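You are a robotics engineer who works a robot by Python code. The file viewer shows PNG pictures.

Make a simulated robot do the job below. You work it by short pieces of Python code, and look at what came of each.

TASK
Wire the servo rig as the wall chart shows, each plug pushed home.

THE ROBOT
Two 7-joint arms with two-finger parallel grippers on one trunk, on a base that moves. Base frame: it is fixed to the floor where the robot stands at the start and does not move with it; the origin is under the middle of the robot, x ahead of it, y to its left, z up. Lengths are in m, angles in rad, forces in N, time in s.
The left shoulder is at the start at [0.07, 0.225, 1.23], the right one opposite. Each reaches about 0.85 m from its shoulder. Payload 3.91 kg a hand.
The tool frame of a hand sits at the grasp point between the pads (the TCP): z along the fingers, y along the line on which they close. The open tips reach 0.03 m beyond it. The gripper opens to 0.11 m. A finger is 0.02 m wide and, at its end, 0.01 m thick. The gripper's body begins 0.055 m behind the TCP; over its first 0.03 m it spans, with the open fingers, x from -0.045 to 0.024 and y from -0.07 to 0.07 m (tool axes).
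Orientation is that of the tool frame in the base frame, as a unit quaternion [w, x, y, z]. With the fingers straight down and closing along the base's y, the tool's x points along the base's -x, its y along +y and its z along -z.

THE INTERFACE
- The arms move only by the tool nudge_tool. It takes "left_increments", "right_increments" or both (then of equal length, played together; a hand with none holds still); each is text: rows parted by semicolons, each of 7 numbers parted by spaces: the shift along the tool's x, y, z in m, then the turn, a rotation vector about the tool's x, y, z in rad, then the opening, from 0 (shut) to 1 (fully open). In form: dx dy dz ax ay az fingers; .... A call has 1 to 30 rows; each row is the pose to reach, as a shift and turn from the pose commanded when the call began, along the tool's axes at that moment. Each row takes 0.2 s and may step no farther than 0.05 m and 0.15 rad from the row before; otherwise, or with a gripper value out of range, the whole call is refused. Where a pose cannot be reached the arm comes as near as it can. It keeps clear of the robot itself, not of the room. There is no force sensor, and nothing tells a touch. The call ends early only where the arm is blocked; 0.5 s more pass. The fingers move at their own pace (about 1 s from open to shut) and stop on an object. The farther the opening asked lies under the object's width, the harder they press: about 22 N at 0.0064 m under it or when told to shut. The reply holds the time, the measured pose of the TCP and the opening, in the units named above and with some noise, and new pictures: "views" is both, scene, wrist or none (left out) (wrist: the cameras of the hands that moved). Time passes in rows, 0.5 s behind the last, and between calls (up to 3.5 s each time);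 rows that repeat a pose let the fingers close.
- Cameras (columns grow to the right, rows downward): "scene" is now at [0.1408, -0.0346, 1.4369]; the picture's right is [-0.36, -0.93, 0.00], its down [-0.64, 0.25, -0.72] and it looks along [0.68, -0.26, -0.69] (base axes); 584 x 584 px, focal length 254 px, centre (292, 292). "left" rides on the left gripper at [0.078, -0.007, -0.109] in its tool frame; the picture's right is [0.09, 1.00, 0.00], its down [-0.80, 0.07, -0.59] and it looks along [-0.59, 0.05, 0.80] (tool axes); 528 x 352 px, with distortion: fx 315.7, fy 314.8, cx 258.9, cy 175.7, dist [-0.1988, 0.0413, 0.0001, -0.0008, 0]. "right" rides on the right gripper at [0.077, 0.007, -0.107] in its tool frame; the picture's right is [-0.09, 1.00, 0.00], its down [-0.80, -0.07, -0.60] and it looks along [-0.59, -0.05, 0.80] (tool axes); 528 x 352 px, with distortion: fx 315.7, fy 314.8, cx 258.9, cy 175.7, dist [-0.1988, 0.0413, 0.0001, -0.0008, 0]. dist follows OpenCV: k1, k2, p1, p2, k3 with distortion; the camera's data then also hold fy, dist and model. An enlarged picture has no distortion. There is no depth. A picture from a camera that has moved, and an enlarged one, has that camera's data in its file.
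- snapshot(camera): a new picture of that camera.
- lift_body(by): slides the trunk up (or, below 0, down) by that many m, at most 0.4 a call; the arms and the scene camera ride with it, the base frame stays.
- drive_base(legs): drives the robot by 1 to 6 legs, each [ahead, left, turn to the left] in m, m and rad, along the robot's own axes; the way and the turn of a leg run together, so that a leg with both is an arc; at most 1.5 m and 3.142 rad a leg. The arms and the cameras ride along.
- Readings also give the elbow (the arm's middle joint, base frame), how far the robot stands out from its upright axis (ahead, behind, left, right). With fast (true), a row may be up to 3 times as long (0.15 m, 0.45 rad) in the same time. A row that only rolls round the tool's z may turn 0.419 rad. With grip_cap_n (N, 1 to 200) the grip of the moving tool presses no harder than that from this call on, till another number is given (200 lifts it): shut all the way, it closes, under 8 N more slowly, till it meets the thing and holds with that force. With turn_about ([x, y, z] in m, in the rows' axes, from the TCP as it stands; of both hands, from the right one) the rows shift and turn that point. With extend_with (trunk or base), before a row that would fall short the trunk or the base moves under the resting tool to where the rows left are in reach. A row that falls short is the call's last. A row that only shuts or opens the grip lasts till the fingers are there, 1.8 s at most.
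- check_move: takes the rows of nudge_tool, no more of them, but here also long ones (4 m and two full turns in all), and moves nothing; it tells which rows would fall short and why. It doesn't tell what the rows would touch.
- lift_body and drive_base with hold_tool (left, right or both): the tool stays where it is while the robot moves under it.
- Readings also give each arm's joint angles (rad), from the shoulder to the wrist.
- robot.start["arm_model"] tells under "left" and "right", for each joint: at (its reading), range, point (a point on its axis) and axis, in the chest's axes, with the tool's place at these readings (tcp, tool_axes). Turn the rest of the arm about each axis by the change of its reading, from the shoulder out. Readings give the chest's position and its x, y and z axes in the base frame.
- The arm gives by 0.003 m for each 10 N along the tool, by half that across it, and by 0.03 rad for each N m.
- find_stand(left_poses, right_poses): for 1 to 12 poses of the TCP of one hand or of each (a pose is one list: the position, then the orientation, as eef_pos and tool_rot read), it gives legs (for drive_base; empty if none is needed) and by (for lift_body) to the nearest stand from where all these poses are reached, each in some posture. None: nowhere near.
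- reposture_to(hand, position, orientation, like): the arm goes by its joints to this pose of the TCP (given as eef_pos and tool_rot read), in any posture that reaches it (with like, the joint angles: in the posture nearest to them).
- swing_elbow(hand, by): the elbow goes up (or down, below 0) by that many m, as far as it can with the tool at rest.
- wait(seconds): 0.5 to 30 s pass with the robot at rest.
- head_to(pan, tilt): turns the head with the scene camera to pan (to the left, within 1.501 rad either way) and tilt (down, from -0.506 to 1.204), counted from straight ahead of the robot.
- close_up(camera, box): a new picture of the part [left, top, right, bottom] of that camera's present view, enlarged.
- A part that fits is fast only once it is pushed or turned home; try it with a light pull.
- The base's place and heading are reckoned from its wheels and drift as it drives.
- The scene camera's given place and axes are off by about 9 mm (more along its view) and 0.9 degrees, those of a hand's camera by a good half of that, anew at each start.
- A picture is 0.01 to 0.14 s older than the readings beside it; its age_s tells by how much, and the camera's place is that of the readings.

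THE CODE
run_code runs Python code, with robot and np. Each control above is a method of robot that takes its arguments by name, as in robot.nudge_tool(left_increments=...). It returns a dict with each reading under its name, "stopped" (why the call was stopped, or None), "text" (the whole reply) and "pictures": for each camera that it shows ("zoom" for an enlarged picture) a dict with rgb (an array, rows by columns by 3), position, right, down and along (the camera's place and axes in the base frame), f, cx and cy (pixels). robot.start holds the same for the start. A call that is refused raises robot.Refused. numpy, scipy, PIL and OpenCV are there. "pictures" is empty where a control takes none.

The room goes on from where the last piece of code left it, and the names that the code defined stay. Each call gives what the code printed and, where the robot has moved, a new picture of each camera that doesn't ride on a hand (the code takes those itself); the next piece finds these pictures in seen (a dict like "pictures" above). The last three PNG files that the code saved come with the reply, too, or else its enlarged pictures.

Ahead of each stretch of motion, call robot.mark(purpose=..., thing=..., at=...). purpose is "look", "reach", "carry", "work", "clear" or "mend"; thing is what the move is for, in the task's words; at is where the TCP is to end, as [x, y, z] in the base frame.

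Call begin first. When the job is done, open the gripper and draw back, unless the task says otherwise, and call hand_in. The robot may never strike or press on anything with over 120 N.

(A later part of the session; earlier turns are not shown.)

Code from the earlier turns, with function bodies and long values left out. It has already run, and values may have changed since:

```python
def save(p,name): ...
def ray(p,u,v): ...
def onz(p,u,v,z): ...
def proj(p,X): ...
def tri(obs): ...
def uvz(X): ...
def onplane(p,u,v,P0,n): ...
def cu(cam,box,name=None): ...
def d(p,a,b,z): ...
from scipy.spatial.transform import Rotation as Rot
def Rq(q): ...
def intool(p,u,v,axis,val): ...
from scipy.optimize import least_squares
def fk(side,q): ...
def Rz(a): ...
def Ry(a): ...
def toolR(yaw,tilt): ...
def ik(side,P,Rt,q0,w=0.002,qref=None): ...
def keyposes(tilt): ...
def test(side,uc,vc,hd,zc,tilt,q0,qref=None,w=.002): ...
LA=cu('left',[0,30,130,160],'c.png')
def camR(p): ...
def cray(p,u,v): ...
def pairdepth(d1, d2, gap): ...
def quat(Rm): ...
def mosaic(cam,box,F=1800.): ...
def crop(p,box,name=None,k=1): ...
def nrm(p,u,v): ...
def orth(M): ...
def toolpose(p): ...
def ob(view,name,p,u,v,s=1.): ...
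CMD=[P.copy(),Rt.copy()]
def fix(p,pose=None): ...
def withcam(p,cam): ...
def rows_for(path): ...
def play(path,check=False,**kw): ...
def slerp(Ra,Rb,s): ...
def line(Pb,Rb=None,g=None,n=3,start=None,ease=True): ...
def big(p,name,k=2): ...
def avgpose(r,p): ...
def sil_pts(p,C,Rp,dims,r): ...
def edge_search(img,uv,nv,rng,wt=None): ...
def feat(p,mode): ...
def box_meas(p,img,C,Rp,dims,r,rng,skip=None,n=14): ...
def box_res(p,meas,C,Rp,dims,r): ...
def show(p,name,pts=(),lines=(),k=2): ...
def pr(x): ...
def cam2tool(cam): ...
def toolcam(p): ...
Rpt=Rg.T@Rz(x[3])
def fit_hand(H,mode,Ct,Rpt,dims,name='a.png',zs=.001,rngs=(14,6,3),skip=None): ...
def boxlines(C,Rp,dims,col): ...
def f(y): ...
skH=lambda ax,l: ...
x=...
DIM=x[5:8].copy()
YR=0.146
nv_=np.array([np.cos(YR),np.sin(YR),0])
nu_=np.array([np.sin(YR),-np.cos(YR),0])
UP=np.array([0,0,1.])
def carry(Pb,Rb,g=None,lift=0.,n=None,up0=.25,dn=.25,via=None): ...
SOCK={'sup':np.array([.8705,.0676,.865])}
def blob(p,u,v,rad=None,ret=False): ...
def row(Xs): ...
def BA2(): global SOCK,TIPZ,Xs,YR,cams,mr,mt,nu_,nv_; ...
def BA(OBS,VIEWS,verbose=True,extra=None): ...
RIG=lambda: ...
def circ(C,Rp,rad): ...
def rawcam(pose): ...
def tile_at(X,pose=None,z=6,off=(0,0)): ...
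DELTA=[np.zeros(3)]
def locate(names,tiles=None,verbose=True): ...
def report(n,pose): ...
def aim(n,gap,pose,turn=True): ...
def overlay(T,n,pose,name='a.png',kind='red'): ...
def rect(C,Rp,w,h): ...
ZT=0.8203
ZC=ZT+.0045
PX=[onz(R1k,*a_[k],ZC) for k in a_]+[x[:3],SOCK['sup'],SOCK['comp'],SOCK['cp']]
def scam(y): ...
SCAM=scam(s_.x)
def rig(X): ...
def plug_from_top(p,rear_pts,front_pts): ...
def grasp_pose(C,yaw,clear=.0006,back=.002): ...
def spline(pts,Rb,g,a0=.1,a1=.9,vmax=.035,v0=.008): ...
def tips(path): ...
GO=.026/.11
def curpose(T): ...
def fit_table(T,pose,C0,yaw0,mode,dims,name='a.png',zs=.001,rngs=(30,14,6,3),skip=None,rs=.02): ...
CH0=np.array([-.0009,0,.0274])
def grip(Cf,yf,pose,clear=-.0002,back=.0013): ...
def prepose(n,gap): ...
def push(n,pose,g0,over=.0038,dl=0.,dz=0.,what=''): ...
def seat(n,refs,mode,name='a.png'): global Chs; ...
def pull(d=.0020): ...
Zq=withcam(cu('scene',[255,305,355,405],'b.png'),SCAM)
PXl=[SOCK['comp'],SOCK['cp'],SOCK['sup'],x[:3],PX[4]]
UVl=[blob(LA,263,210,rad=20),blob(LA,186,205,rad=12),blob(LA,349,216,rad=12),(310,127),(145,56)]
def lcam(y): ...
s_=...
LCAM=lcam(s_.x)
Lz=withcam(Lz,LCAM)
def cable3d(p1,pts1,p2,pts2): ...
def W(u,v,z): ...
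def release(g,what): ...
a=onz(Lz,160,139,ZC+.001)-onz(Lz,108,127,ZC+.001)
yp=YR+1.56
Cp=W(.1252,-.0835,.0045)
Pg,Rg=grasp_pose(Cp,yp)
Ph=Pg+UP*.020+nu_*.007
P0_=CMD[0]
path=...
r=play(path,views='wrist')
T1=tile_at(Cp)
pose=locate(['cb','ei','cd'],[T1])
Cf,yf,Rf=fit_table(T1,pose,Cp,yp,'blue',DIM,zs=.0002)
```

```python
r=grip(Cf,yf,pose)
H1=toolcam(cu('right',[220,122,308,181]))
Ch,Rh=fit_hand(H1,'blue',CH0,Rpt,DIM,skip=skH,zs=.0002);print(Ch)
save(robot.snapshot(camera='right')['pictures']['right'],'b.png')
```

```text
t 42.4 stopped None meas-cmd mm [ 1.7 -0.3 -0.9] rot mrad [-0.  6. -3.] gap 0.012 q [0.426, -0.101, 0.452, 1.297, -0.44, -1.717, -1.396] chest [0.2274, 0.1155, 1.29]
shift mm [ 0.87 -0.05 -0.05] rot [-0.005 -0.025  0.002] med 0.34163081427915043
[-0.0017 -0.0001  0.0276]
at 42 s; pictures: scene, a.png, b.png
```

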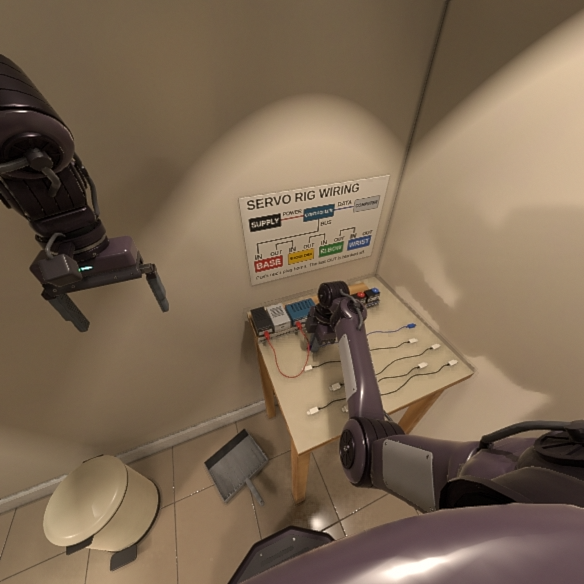

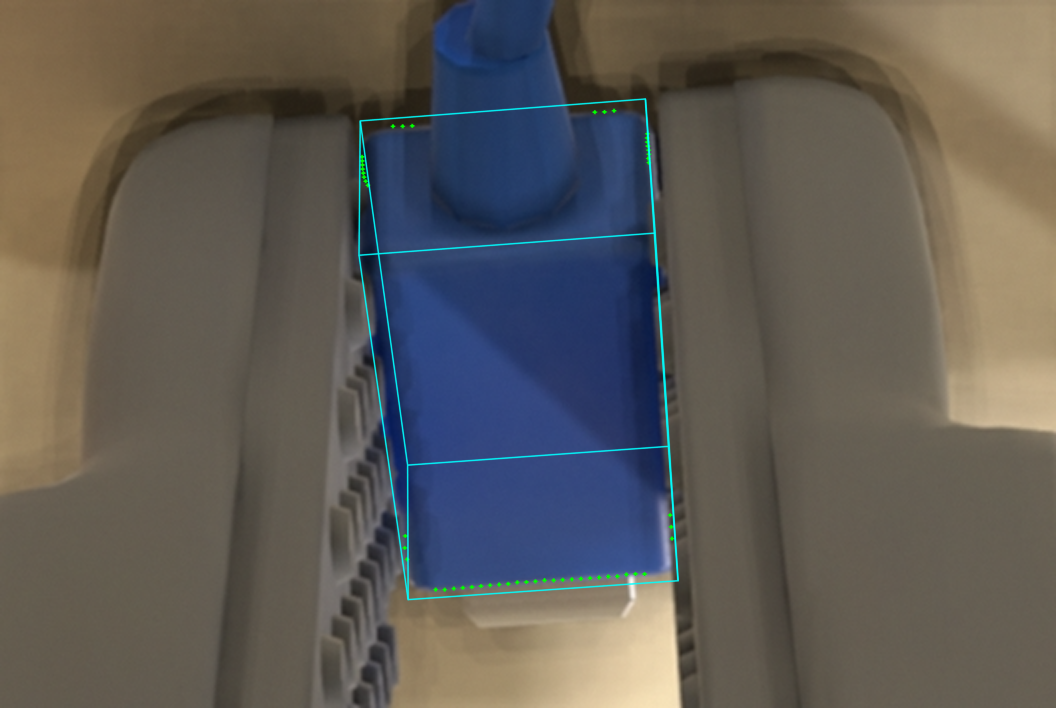

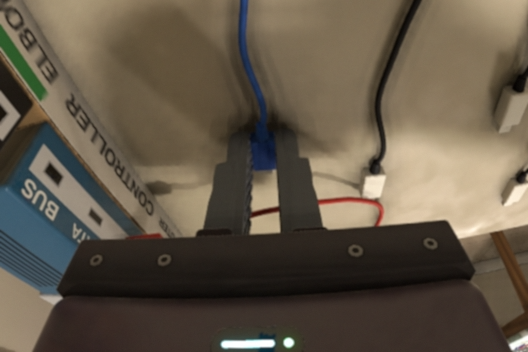

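```python
Rh=Rpt@Rot.from_rotvec([0,.002,0]).as_matrix()
TONG=dict(blue=(.0068,.0083,.0026),white=(.0075,.0078,.0048))
Pi,Ri=prepose('comp',.0105);Pi-=UP*.0003
Pa=CMD[0]
path=spline([Pa,Pa+UP*.012+nu_*.014,Pa+UP*.05+nu_*.022,Pa+UP*.085+nu_*.0,Pi+UP*.04+nu_*.008-nv_*.03,Pi-nv_*.018+UP*.002,Pi],Ri,0.,a0=.22,a1=.8)
tips(path);print(play(path,check=True)['text'])
robot.mark(purpose='carry',thing='blue data plug to the COMPUTER DATA socket',at=[float(v) for v in Pi])
r=play(path,views='wrist');save(r['pictures']['right'],'c.png')
DELTA[0]=np.zeros(3)
T1=cu('right',[220,140,308,199]);pose=locate(['cd','cb','ei','eo'],[T1])
H1=toolcam(cu('right',[220,122,308,181]));Ch,Rh1=fit_hand(H1,'blue',Ch,Rh,DIM,skip=skH,zs=.0002,name='b.png')
report('comp',pose);overlay(T1,'comp',pose,kind='blue')
```

```text
[ 0.1315 -0.0816  0.0114] yaw 1.45
[ 0.1397 -0.0816  0.0329] yaw 1.45
[ 0.1396 -0.081   0.0532] yaw 1.34
[ 0.1361 -0.0799  0.0647] yaw 1.21
[ 0.1303 -0.0784  0.0731] yaw 1.07
[ 0.1231 -0.0761  0.0787] yaw 0.93
[ 0.1153 -0.0732  0.0819] yaw 0.80
[ 0.1073 -0.07    0.0834] yaw 0.66
[ 0.0993 -0.0666  0.0837] yaw 0.52
[ 0.0911 -0.0629  0.0827] yaw 0.39
[ 0.0826 -0.0588  0.0801] yaw 0.25
[ 0.0737 -0.0541  0.075 ] yaw 0.11
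[ 0.0633 -0.0466  0.0625] yaw 0.00
[ 0.0566 -0.0328  0.0462] yaw 0.00
[ 0.0559 -0.0223  0.0425] yaw 0.00
every row is in reach
t 46.4 stopped None meas-cmd mm [-1.3 -0.7 -0.7] rot mrad [ 2.  1. -0.] gap 0.012 q [0.452, -0.052, -0.159, 1.321, 0.679, -1.559, -0.529] chest [0.2277, 0.116, 1.2894]
   cd [10.3 10.8] area mm2 33.9
   cb [9.9 9.4] area mm2 47.9
   ei [9.  8.4] area mm2 48.0
   eo [9.7 8.4] area mm2 48.3
pose-cmd mm (fwd,left,up) [-1.2  -0.87 -0.61] rot [ 0.1 -0.1 -0.1] res [-0.2 -0.4 -0.1  0.5  0.5  0.  -0.3 -0.1]
shift mm [ 0.1  -0.1  -0.02] rot [-0.038  0.004 -0.019] med 0.25106828481806376
front - socket (fwd,left,up) mm [-11.59  -0.97  -0.93] plug rot [ 0. -0. -0.]
at 46 s; pictures: scene, c.png, b.png, a.png
```

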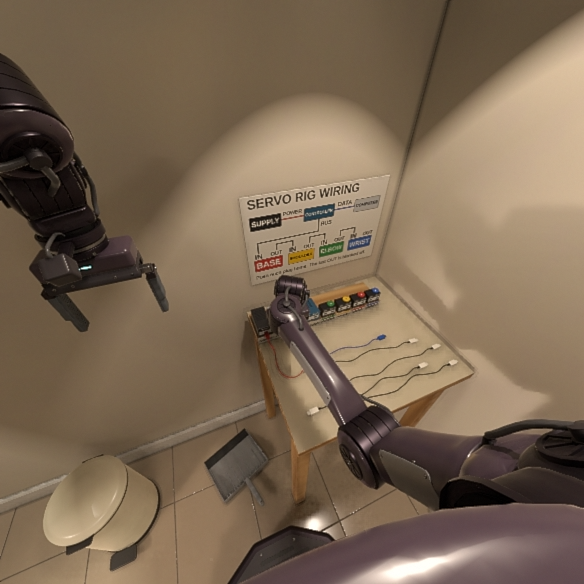

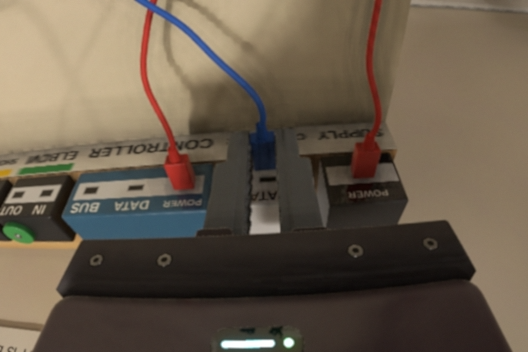

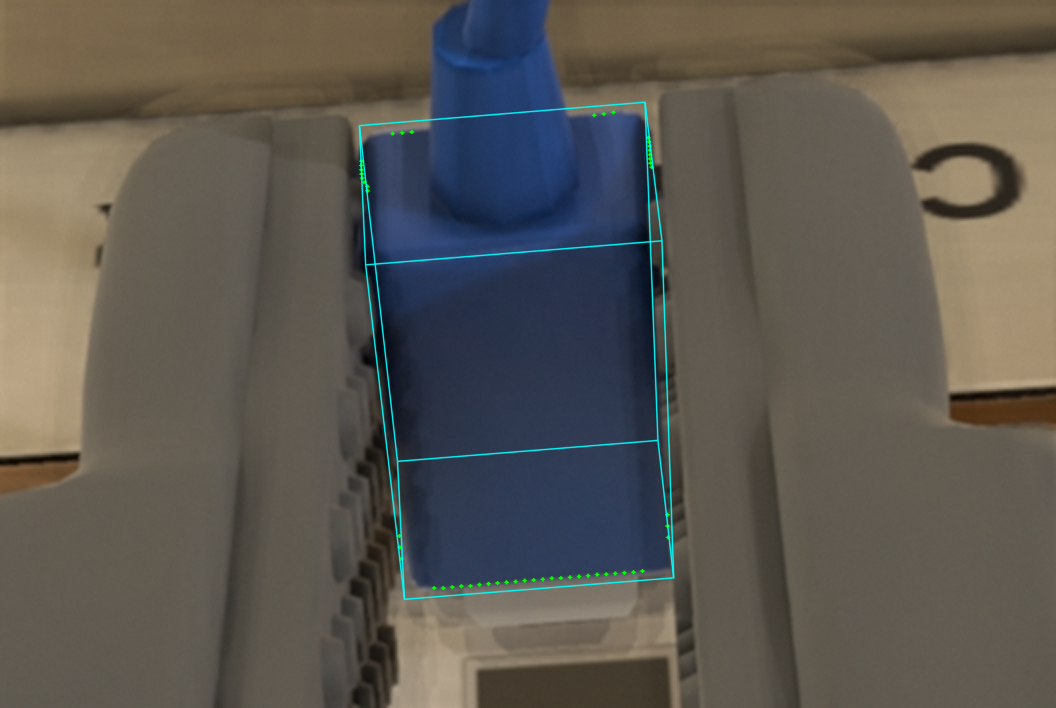

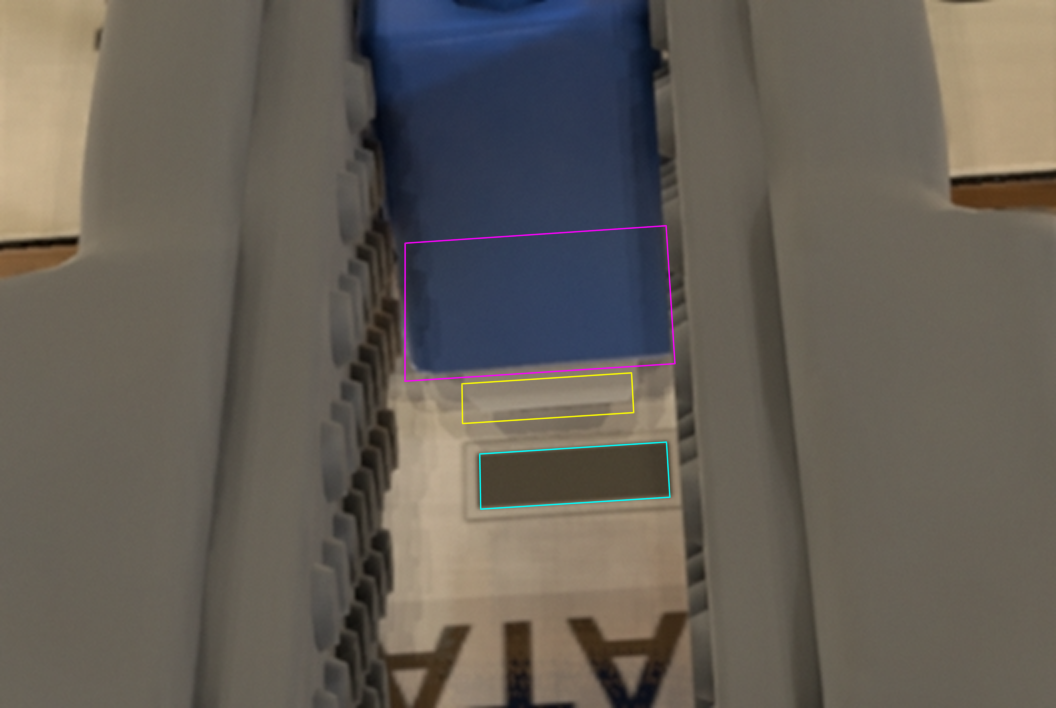

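```python
Ch[1]=0
r=push('comp',pose,.0090,dz=-.0001,what='the blue data plug in COMPUTER DATA')
pose,e=seat('comp',['cd','cb','ei','eo'],'blue')
```

```text
t 48.2 stopped None meas-cmd mm [-4.5 -1.6 -0.4] rot mrad [-1. 13.  1.] gap 0.012 q [0.51, -0.066, -0.14, 1.237, 0.656, -1.546, -0.52] chest [0.2257, 0.1134, 1.2903]
  out of view eo [  8.4044 183.636 ]
pose-cmd mm (fwd,left,up) [-4.45 -0.95 -0.79] rot [-0.6  4.8  0.5] res [ 0.4 -0.6 -0.6  0.1  0.1  0.3]
shift mm [ 0.01 -0.13 -0.  ] rot [-0.03  -0.    -0.016] med 0.33336962520033164
front - socket (fwd,left,up) mm [ 0.42 -0.09 -0.37] plug rot [-0.001  0.005  0.001]
with slip: gap 0.44 chest lean 0.0025
at 48 s; pictures: scene, a.png
```

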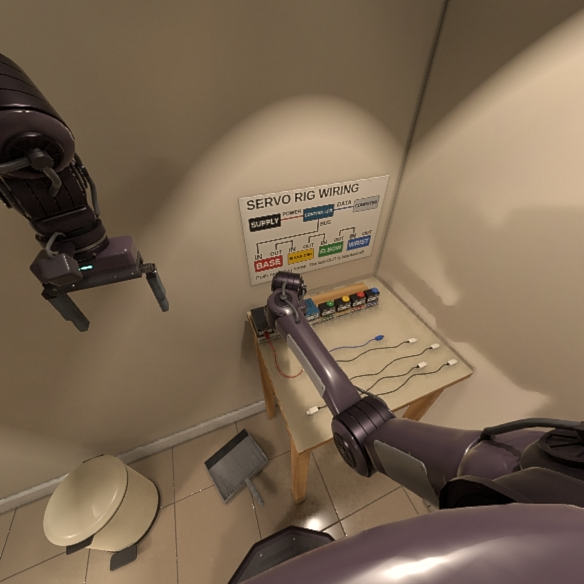

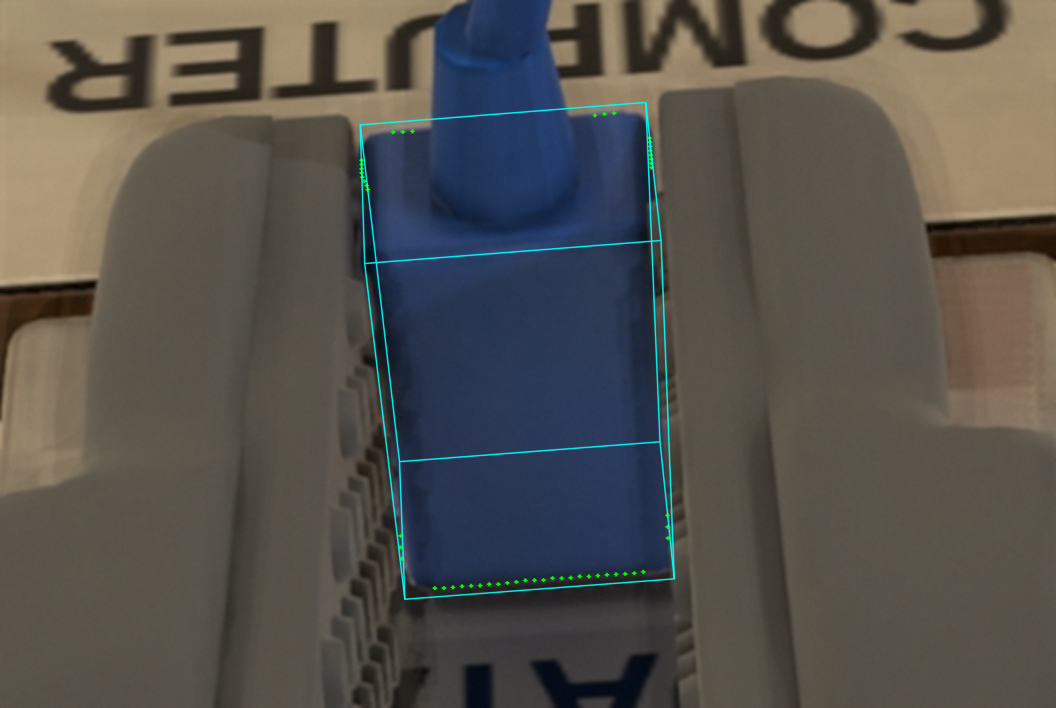

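```python
def pull(d=.0018,free=None):
    back=-(DELTA[0]@nv_)+d+(free or 0)
    r=play(line(CMD[0]-nv_*back,n=2));DELTA[0]=DELTA[0]+nv_*(back-.0003);return r
r=pull(.0018,free=-.0008)
pose,e=seat('comp',['cd','cb','ei'],'blue')
Zq=withcam(cu('scene',[355,313,405,363],'b.png'),SCAM)
```

```text
t 48.7 stopped None meas-cmd mm [ 0.5 -0.6 -0.6] rot mrad [-0. -1.  2.] gap 0.012 q [0.494, -0.065, -0.147, 1.264, 0.661, -1.541, -0.52] chest [0.2283, 0.1153, 1.2891]
pose-cmd mm (fwd,left,up) [ 0.28 -0.65 -0.4 ] rot [-0.8 -0.3  1.3] res [ 0.  -0.3 -0.2  0.2  0.1  0.1]
shift mm [ 0.02 -0.13 -0.01] rot [-0.03   0.    -0.016] med 0.2613340015244092
front - socket (fwd,left,up) mm [-0.16  0.22  0.11] plug rot [-0.001 -0.     0.001]
with slip: gap -0.14 chest lean 0.0045
at 49 s; pictures: scene, a.png, b.png
```

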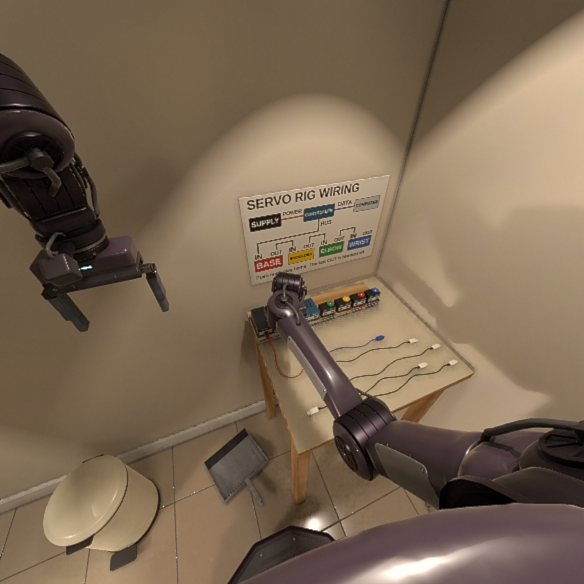

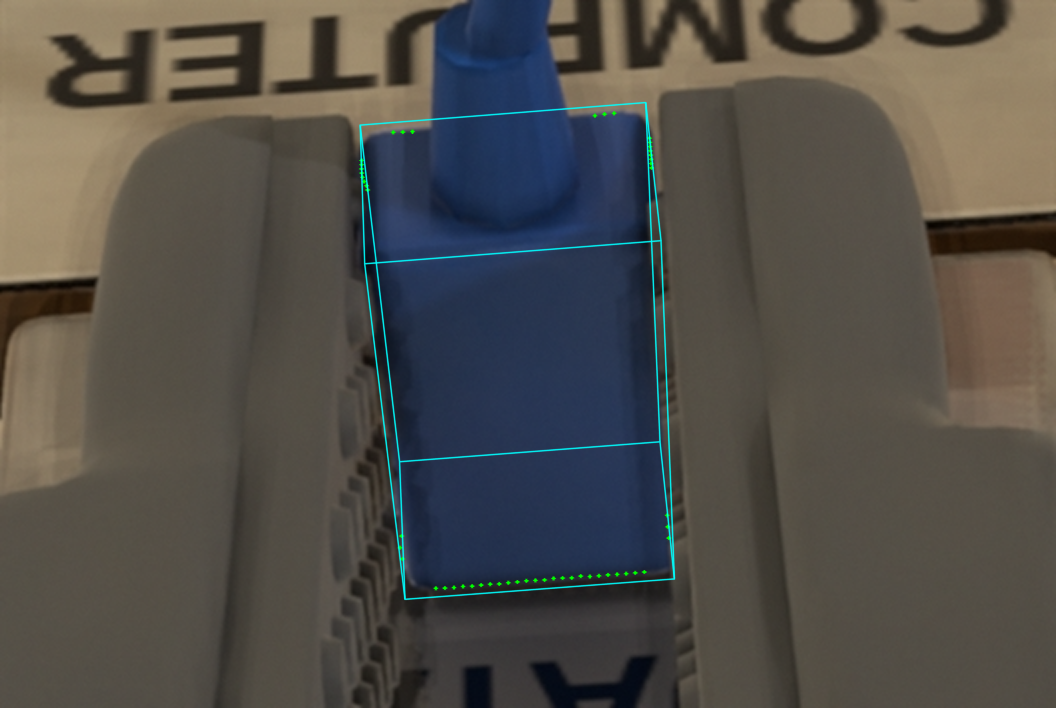

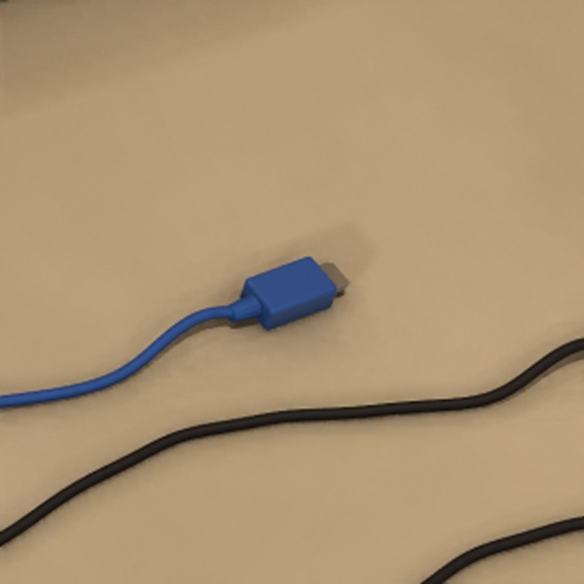

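```python
r=play(line(CMD[0]-nv_*.0015,n=1));DELTA[0]=DELTA[0]+nv_*.0015
pose,e=seat('comp',['cd','cb','ei'],'blue')
Cp,yp=plug_from_top(Zq,[(245,279),(269,313)],[(312,256),(335,289)])
print(rig(onz(Zq,340,411,ZT+.0015)),rig(onz(Zq,300,415,ZT+.0015)))
```

```text
t 49.2 stopped None meas-cmd mm [ 1.9 -0.4 -0.7] rot mrad [ 2. -5. -0.] gap 0.012 q [0.487, -0.065, -0.148, 1.274, 0.665, -1.539, -0.52] chest [0.2294, 0.1151, 1.2893]
pose-cmd mm (fwd,left,up) [ 1.36 -0.55 -0.15] rot [-0.5 -2.1  1.5] res [ 0.1 -0.  -0.4 -0.2  0.3  0.3]
shift mm [ 0.02 -0.02 -0.01] rot [-0.021  0.    -0.004] med 0.31262236949953326
front - socket (fwd,left,up) mm [-0.53  0.34  0.4 ] plug rot [-0.001 -0.002  0.002]
with slip: gap -0.51 chest lean 0.0053
plug [ 0.3396 -0.1295  0.0045] len 0.0218 yaw rel -1.578
[ 0.3308 -0.1654  0.0015] [ 0.3202 -0.1624  0.0015]
at 49 s; pictures: scene, a.png
```

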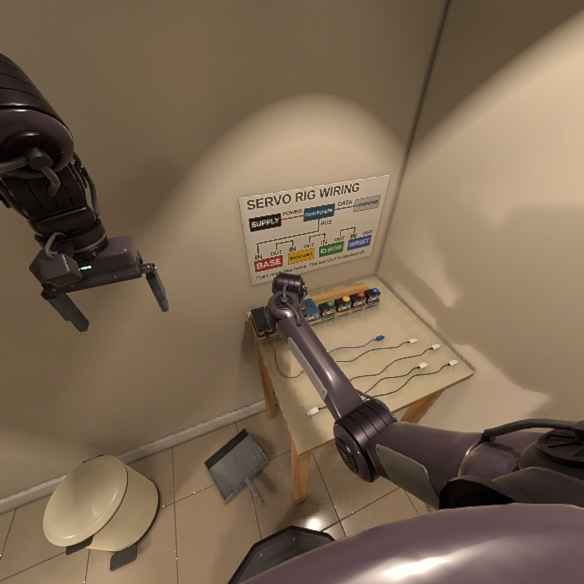

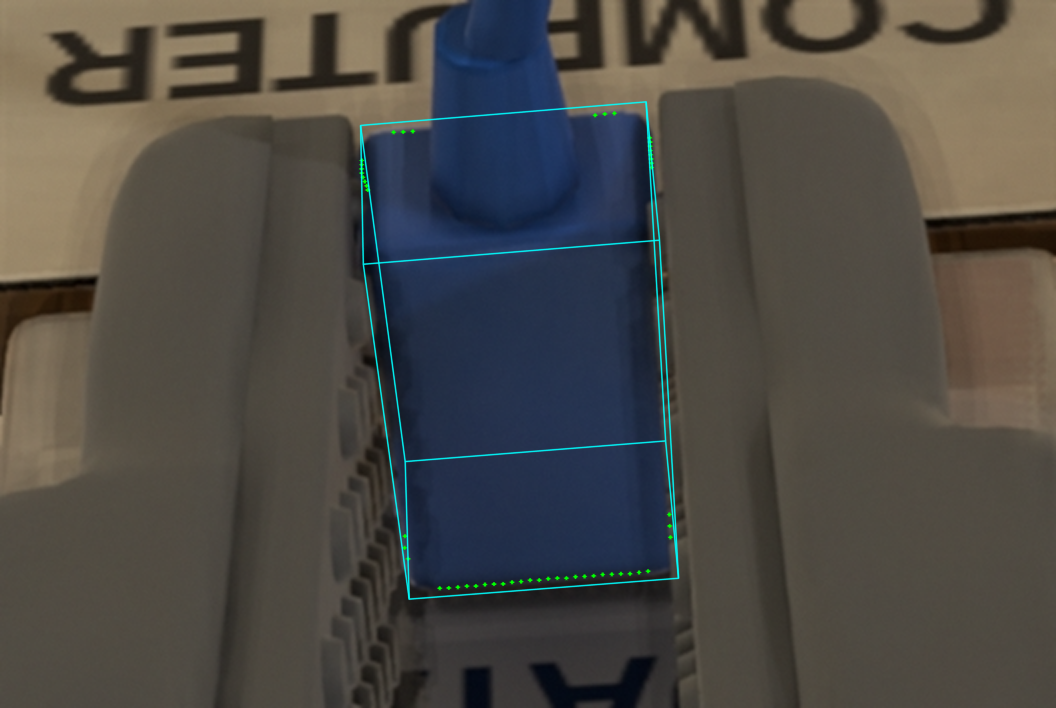

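```python
BIAS=nv_*.0025-nu_*.0018
Cp=Cp+BIAS
Pg,Rg=grasp_pose(Cp,yp);Ph=Pg+UP*.020
DELTA[0]=DELTA[0]+nv_*.0004
r=release(GO,'blue plug in COMPUTER DATA');P0_=CMD[0]
path=spline([P0_,P0_+UP*.024-nv_*.002,P0_+UP*.036-nv_*.025+nu_*.02,Ph+UP*.06-nu_*.05+nv_*.02,Ph+UP*.02,Ph],Rg,GO,a0=.12,a1=.93)
tips(path);print(play(path,check=True)['text'])
robot.mark(purpose='reach',thing='blue data cable, right plug',at=[float(v) for v in Pg])
r=play(path,views='wrist');save(r['pictures']['right'],'c.png')
DELTA[0]=np.zeros(3);T1=tile_at(Cp)
pose=curpose(T1)
Cf,yf,Rf=fit_table(T1,pose,Cp,yp,'blue',DIM,zs=.0002)
Zq=withcam(cu('scene',[250,300,350,400],'b.png'),SCAM)
```

```text
t 50.1 stopped None meas-cmd mm [-1.   0.3  0.6] rot mrad [-0. -3.  2.] gap 0.0262 q [0.49, -0.065, -0.148, 1.269, 0.663, -1.539, -0.518] chest [0.2261, 0.1156, 1.2894]
[ 0.0561 -0.0139  0.0541] yaw 0.00
[ 0.0671 -0.0231  0.0691] yaw 0.00
[ 0.095  -0.0377  0.0759] yaw -0.10
[ 0.1195 -0.0476  0.078 ] yaw -0.23
[ 0.1412 -0.0556  0.079 ] yaw -0.36
[ 0.1613 -0.0627  0.0794] yaw -0.49
[ 0.1804 -0.0694  0.0794] yaw -0.63
[ 0.1991 -0.076   0.0789] yaw -0.76
[ 0.2176 -0.0825  0.0779] yaw -0.89
[ 0.2362 -0.0891  0.0762] yaw -1.02
[ 0.2554 -0.096   0.0736] yaw -1.15
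[ 0.2755 -0.1034  0.0694] yaw -1.28
[ 0.2971 -0.1117  0.0623] yaw -1.42
[ 0.3208 -0.1211  0.0488] yaw -1.55
[ 0.3335 -0.1261  0.033 ] yaw -1.58
[ 0.3358 -0.127   0.0226] yaw -1.58
every row is in reach
t 55.3 stopped None meas-cmd mm [-1.  -0.3  1.6] rot mrad [-2.  3.  3.] gap 0.0262 q [0.288, 0.304, 0.204, 1.381, 0.229, -1.672, 1.051] chest [0.2269, 0.1135, 1.2902]
table fit shift mm [0.46 1.2  0.11] rot [0.024 0.    0.024] med px 0.32
at 55 s; pictures: scene, c.png, a.png, b.png
```

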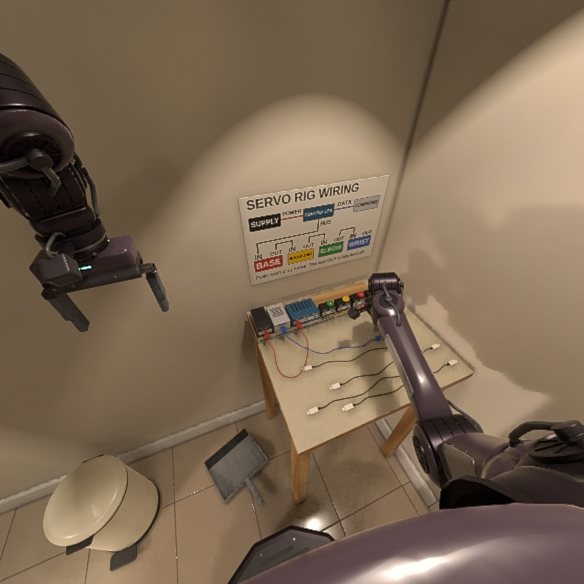

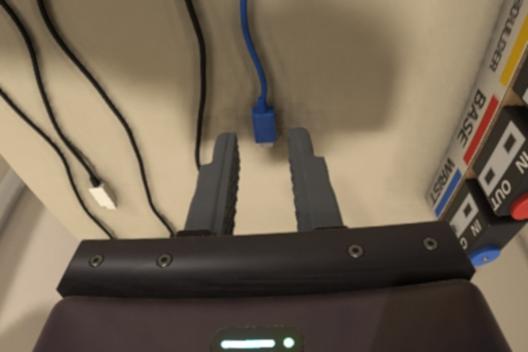

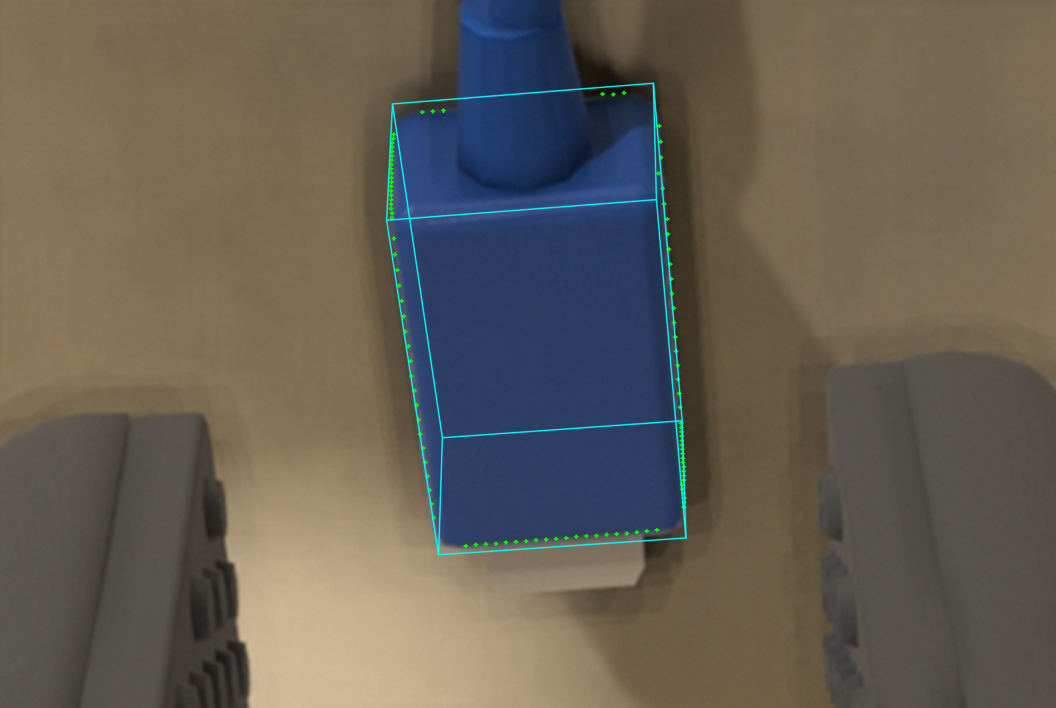

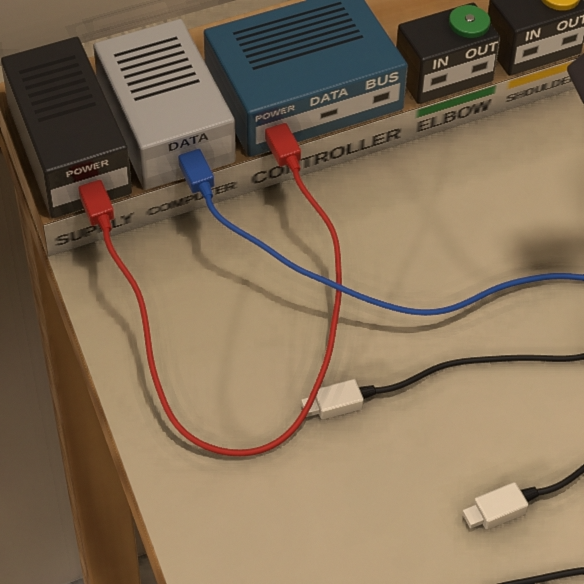

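```python
r=grip(Cf,yf,pose,clear=-.0003)
H1=toolcam(cu('right',[220,122,308,181]))
Ch,Rh=fit_hand(H1,'blue',CH0,Rpt,DIM,skip=skH,zs=.0001,name='b.png');print(Ch)
assert 0.011<r['right_finger_gap']<0.013 and abs(Ch[0]+.001)<.002
Rh=Rpt@Rot.from_rotvec([0,.002,0]).as_matrix();Ch[1]=0
Pi,Ri=prepose('cd',.0105)
Pa=CMD[0]
path=spline([Pa,Pa+UP*.03,Pa+UP*.065-nu_*.03+nv_*.03,Pi+UP*.02+nu_*.06-nv_*.03,Pi-nv_*.018+UP*.002+nu_*.002,Pi],Ri,0.,a0=.1,a1=.8)
tips(path);print(play(path,check=True)['text'])
robot.mark(purpose='carry',thing='blue data plug to the CONTROLLER DATA socket',at=[float(v) for v in Pi])
r=play(path,views='wrist');save(r['pictures']['right'],'c.png')
DELTA[0]=np.zeros(3)
T1=cu('right',[220,140,308,199]);pose=locate(['cd','ei','eo','si','so'],[T1])
H1=toolcam(cu('right',[220,122,308,181]));Ch,Rh1=fit_hand(H1,'blue',Ch,Rh,DIM,skip=skH,zs=.0001,name='b.png');Ch[1]=0
report('cd',pose);overlay(T1,'cd',pose,kind='blue')
```

```text
t 57.2 stopped None meas-cmd mm [-0.5 -0.9  2.9] rot mrad [-2. -1. -5.] gap 0.012 q [0.283, 0.288, 0.209, 1.333, 0.223, -1.609, 1.04] chest [0.2268, 0.1135, 1.2902]
shift mm [ 0.61  0.08 -0.04] rot [-0.004  0.018 -0.002] med 0.3832679451453882
[-0.0015  0.0001  0.0276]
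[ 0.3343 -0.1255  0.0119] yaw -1.55
[ 0.3283 -0.1199  0.0309] yaw -1.52
[ 0.3178 -0.1107  0.0442] yaw -1.38
[ 0.3064 -0.1021  0.0519] yaw -1.25
[ 0.2948 -0.0945  0.0567] yaw -1.12
[ 0.283  -0.0878  0.0598] yaw -0.99
[ 0.2711 -0.0817  0.0616] yaw -0.85
[ 0.259  -0.0761  0.0625] yaw -0.72
[ 0.2465 -0.0709  0.0627] yaw -0.59
[ 0.2335 -0.066   0.0622] yaw -0.46
[ 0.2196 -0.0611  0.0611] yaw -0.32
[ 0.2043 -0.0563  0.0593] yaw -0.19
[ 0.1862 -0.0512  0.0562] yaw -0.06
[ 0.1595 -0.0426  0.0501] yaw 0.00
[ 0.1423 -0.0316  0.0448] yaw 0.00
[ 0.1379 -0.022   0.0428] yaw 0.00
every row is in reach
t 61.0 stopped None meas-cmd mm [-0.9  0.6 -0.2] rot mrad [-0.  1. -1.] gap 0.012 q [0.435, 0.037, 0.171, 1.347, -0.36, -1.571, 0.173] chest [0.2271, 0.1151, 1.2898]
   cd [-3.5 -4.6] area mm2 31.0
   ei [-1.5 -2.9] area mm2 47.3
   eo [ 1.3 -2.2] area mm2 47.4
   si [ 2.2 -1.6] area mm2 47.1
   so [ 3.9 -1.5] area mm2 47.2
pose-cmd mm (fwd,left,up) [-0.14  0.47  0.74] rot [-0.3 -0.1 -3.5] res [-0.5  0.4  1.8 -0.1 -1.2 -0.3  0.4 -0.2 -0.5  0.3]
shift mm [ 0.11  0.01 -0.02] rot [-0.017  0.029 -0.026] med 0.36249028853899334
front - socket (fwd,left,up) mm [-10.53   0.4    0.73] plug rot [-0.    -0.    -0.004]
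at 61 s; pictures: scene, c.png, b.png, a.png
```

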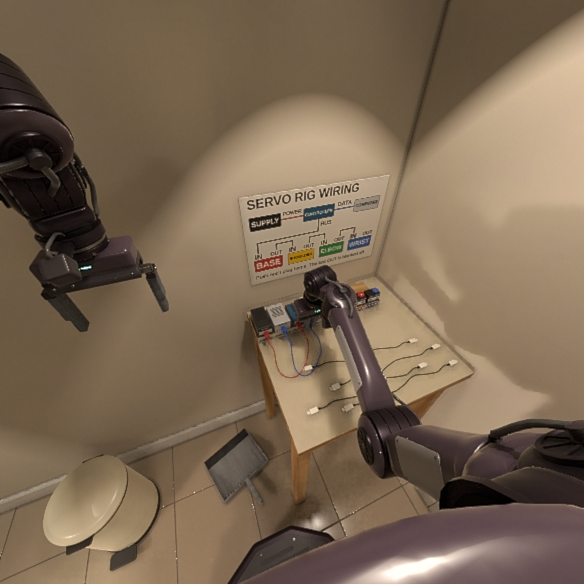

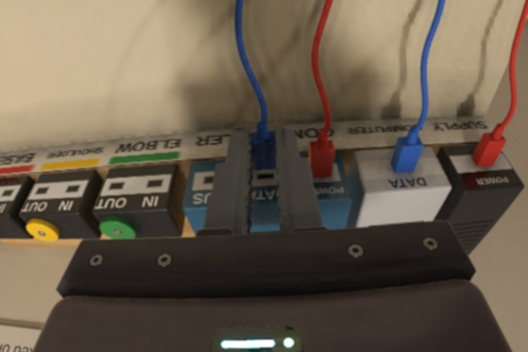

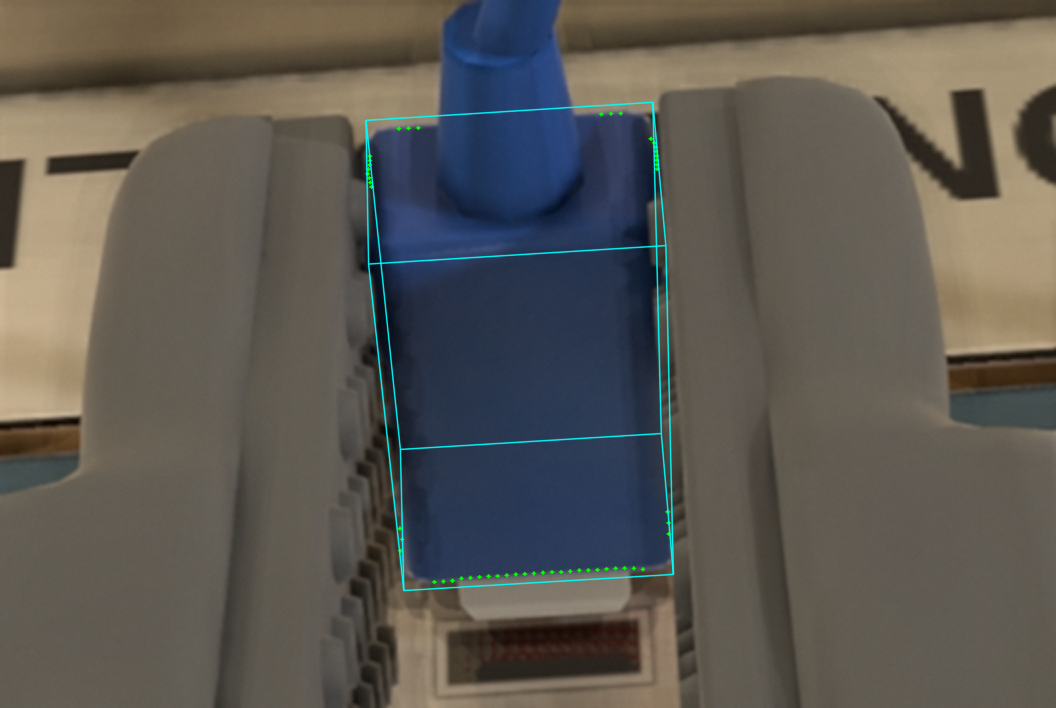

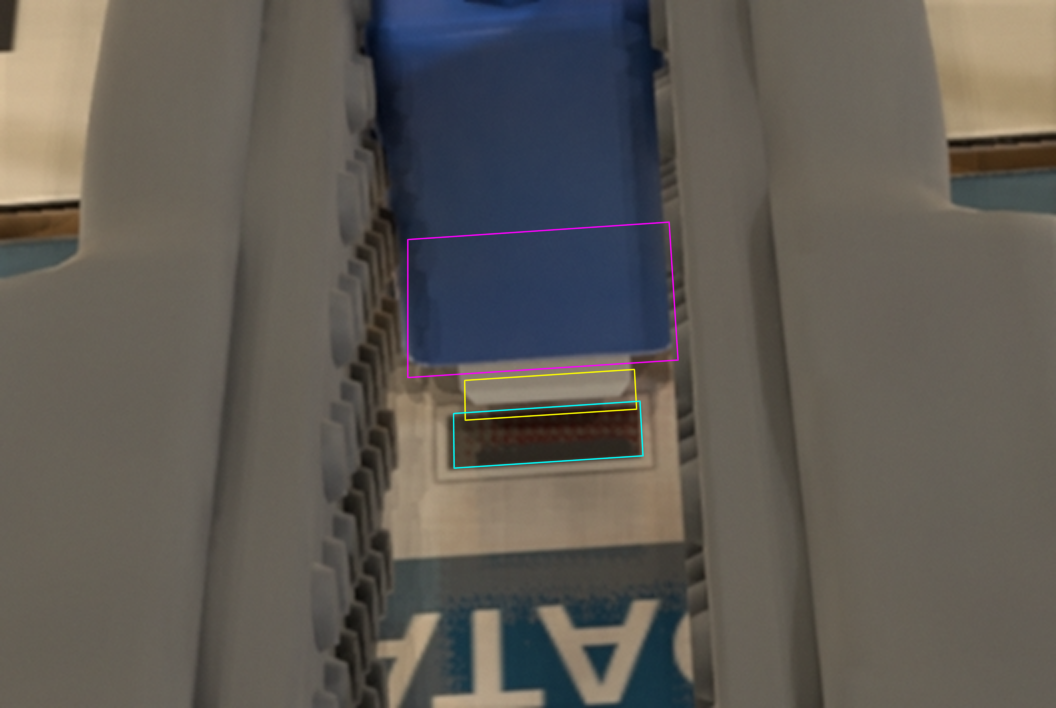

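```python
r=push('cd',pose,.0090,dl=.00015,dz=.0002,what='the blue data plug in CONTROLLER DATA')
pose,e=seat('cd',['ei','eo','si','so'],'blue')
```

```text
t 62.6 stopped None meas-cmd mm [-5.  -0.4  2.8] rot mrad [-1. 15. -4.] gap 0.012 q [0.487, 0.049, 0.157, 1.269, -0.349, -1.56, 0.173] chest [0.2233, 0.1141, 1.289]
pose-cmd mm (fwd,left,up) [-5.09 -0.01  1.99] rot [-1.5  5.1 -4.9] res [ 1.1 -0.  -1.3  0.   0.8 -0.  -0.7 -0.1]
shift mm [ 0.22  0.06 -0.21] rot [-0.009  0.021 -0.009] med 0.4596404385822176
front - socket (fwd,left,up) mm [-1.29 -0.39  1.36] plug rot [-0.001  0.005 -0.005]
with slip: gap -1.08 chest lean 0.0012
at 63 s; pictures: scene, a.png
```

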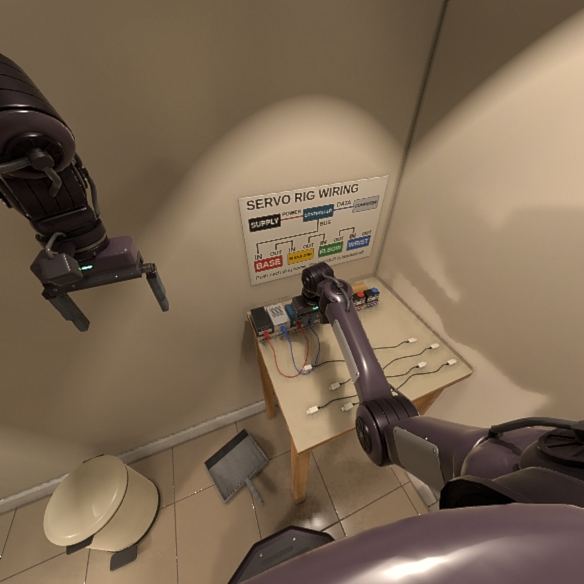

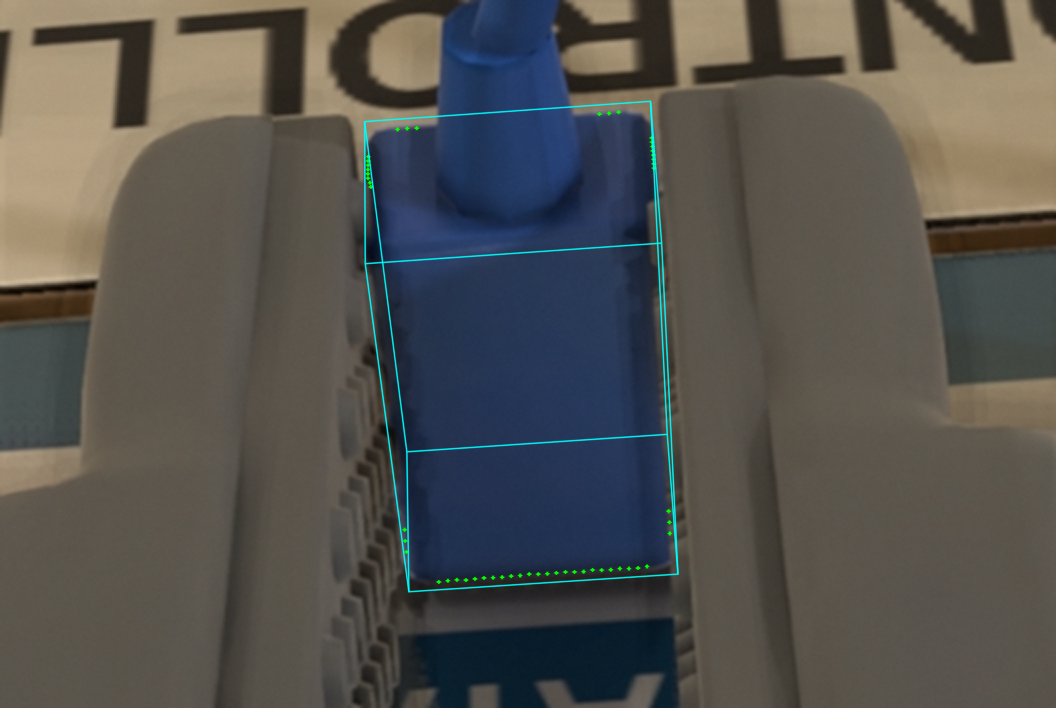

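```python
def pull(d=.0020):
    back=-(DELTA[0]@nv_)+d
    Pn=CMD[0]-nv_*back+UP*DELTA[0][2]*.5;DELTA[0]=DELTA[0]-(Pn-CMD[0])
    return play(line(Pn,n=2))
r=pull(.0018)
pose,e=seat('cd',['ei','eo','si','so'],'blue')
Zq=withcam(cu('scene',[262,315,352,405],'b.png'),SCAM)
Zr=withcam(cu('scene',[390,315,465,390],'c.png'),SCAM)
```

```text
t 63.2 stopped None meas-cmd mm [1.6 0.5 1.7] rot mrad [-1.  9. -1.] gap 0.012 q [0.473, 0.045, 0.161, 1.295, -0.353, -1.562, 0.171] chest [0.2272, 0.1142, 1.29]
pose-cmd mm (fwd,left,up) [1.08 0.22 1.56] rot [ 0.4  2.4 -1.7] res [ 0.3 -0.3 -0.7  0.9  0.8 -0.3 -0.4 -0.2]
shift mm [ 0.2   0.06 -0.19] rot [-0.008  0.021 -0.009] med 0.38293554218656534
front - socket (fwd,left,up) mm [-1.94 -0.05  1.97] plug rot [ 0.     0.002 -0.002]
with slip: gap -1.74 chest lean 0.0039
at 63 s; pictures: scene, a.png, b.png, c.png
```

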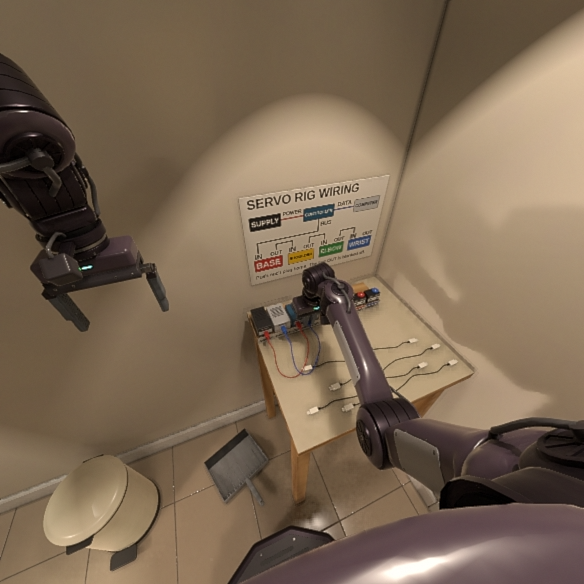

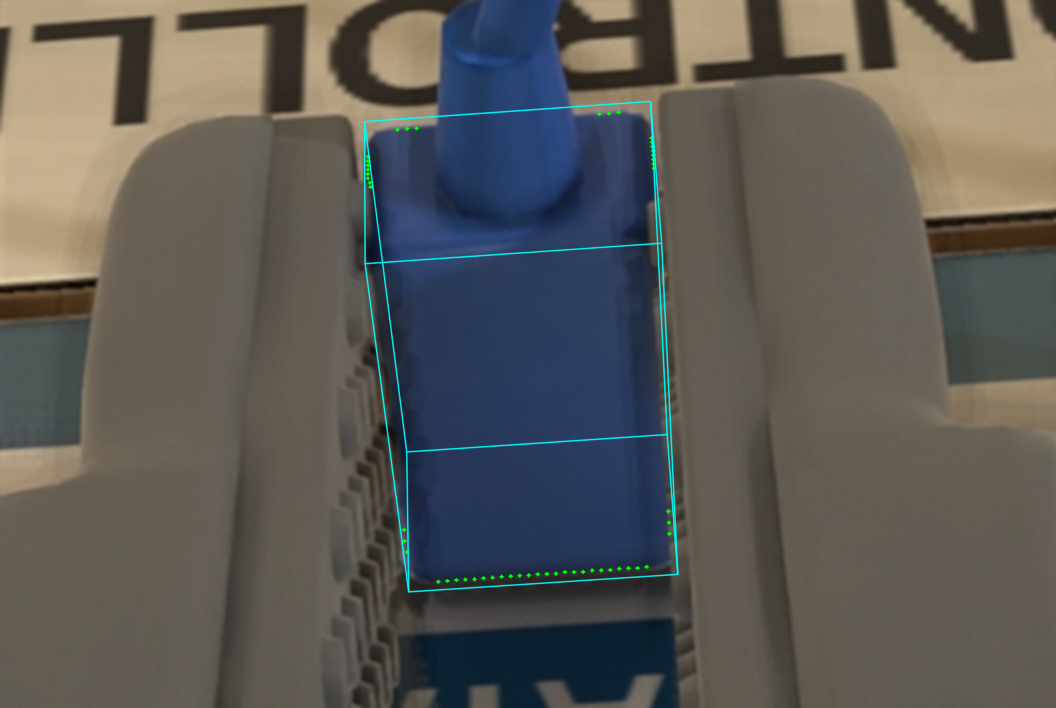

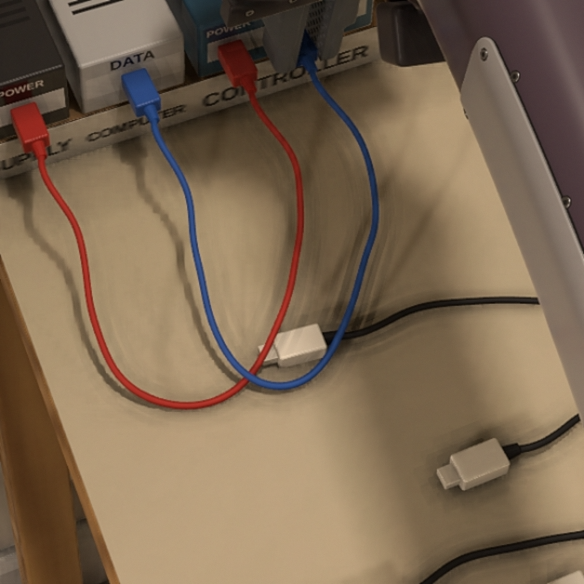

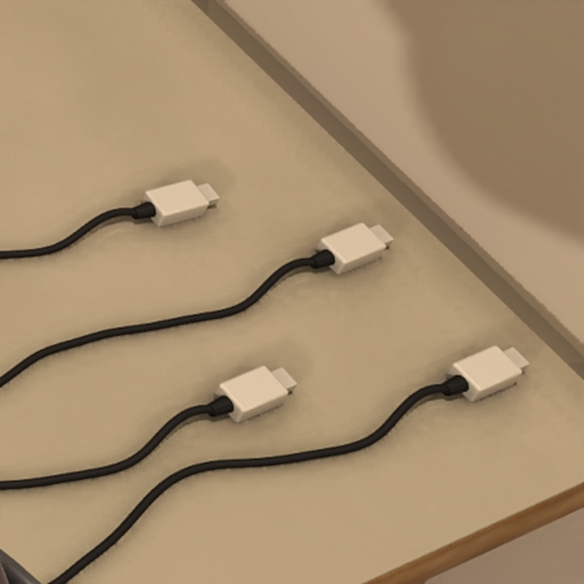

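```python
r=play(line(CMD[0]-nv_*.0013,n=1));DELTA[0]=DELTA[0]+nv_*.0012
pose,e=seat('cd',['ei','eo','si','so'],'blue')
Cp,yp=plug_from_top(Zr,[(146,193),(163,218)],[(191,180),(209,204)])
Lz=withcam(cu('left',[0,0,130,130],'b.png'),LCAM)
```

```text
t 63.7 stopped None meas-cmd mm [2.7 0.7 1.5] rot mrad [ 0. -1. -5.] gap 0.012 q [0.461, 0.044, 0.162, 1.312, -0.353, -1.559, 0.173] chest [0.2286, 0.1141, 1.2898]
pose-cmd mm (fwd,left,up) [2.22 0.21 1.49] rot [ 0.4 -1.2 -1.2] res [ 0.6  0.1 -1.1  0.3  0.8 -0.1 -0.2 -0.2]
shift mm [ 0.27  0.06 -0.26] rot [-0.007  0.019 -0.007] med 0.41424365006444075
front - socket (fwd,left,up) mm [-2.   -0.06  1.96] plug rot [ 0.    -0.001 -0.001]
with slip: gap -1.73 chest lean 0.0052
plug [ 0.428  -0.179   0.0045] len 0.0219 yaw rel -1.642
at 64 s; pictures: scene, a.png, b.png
```

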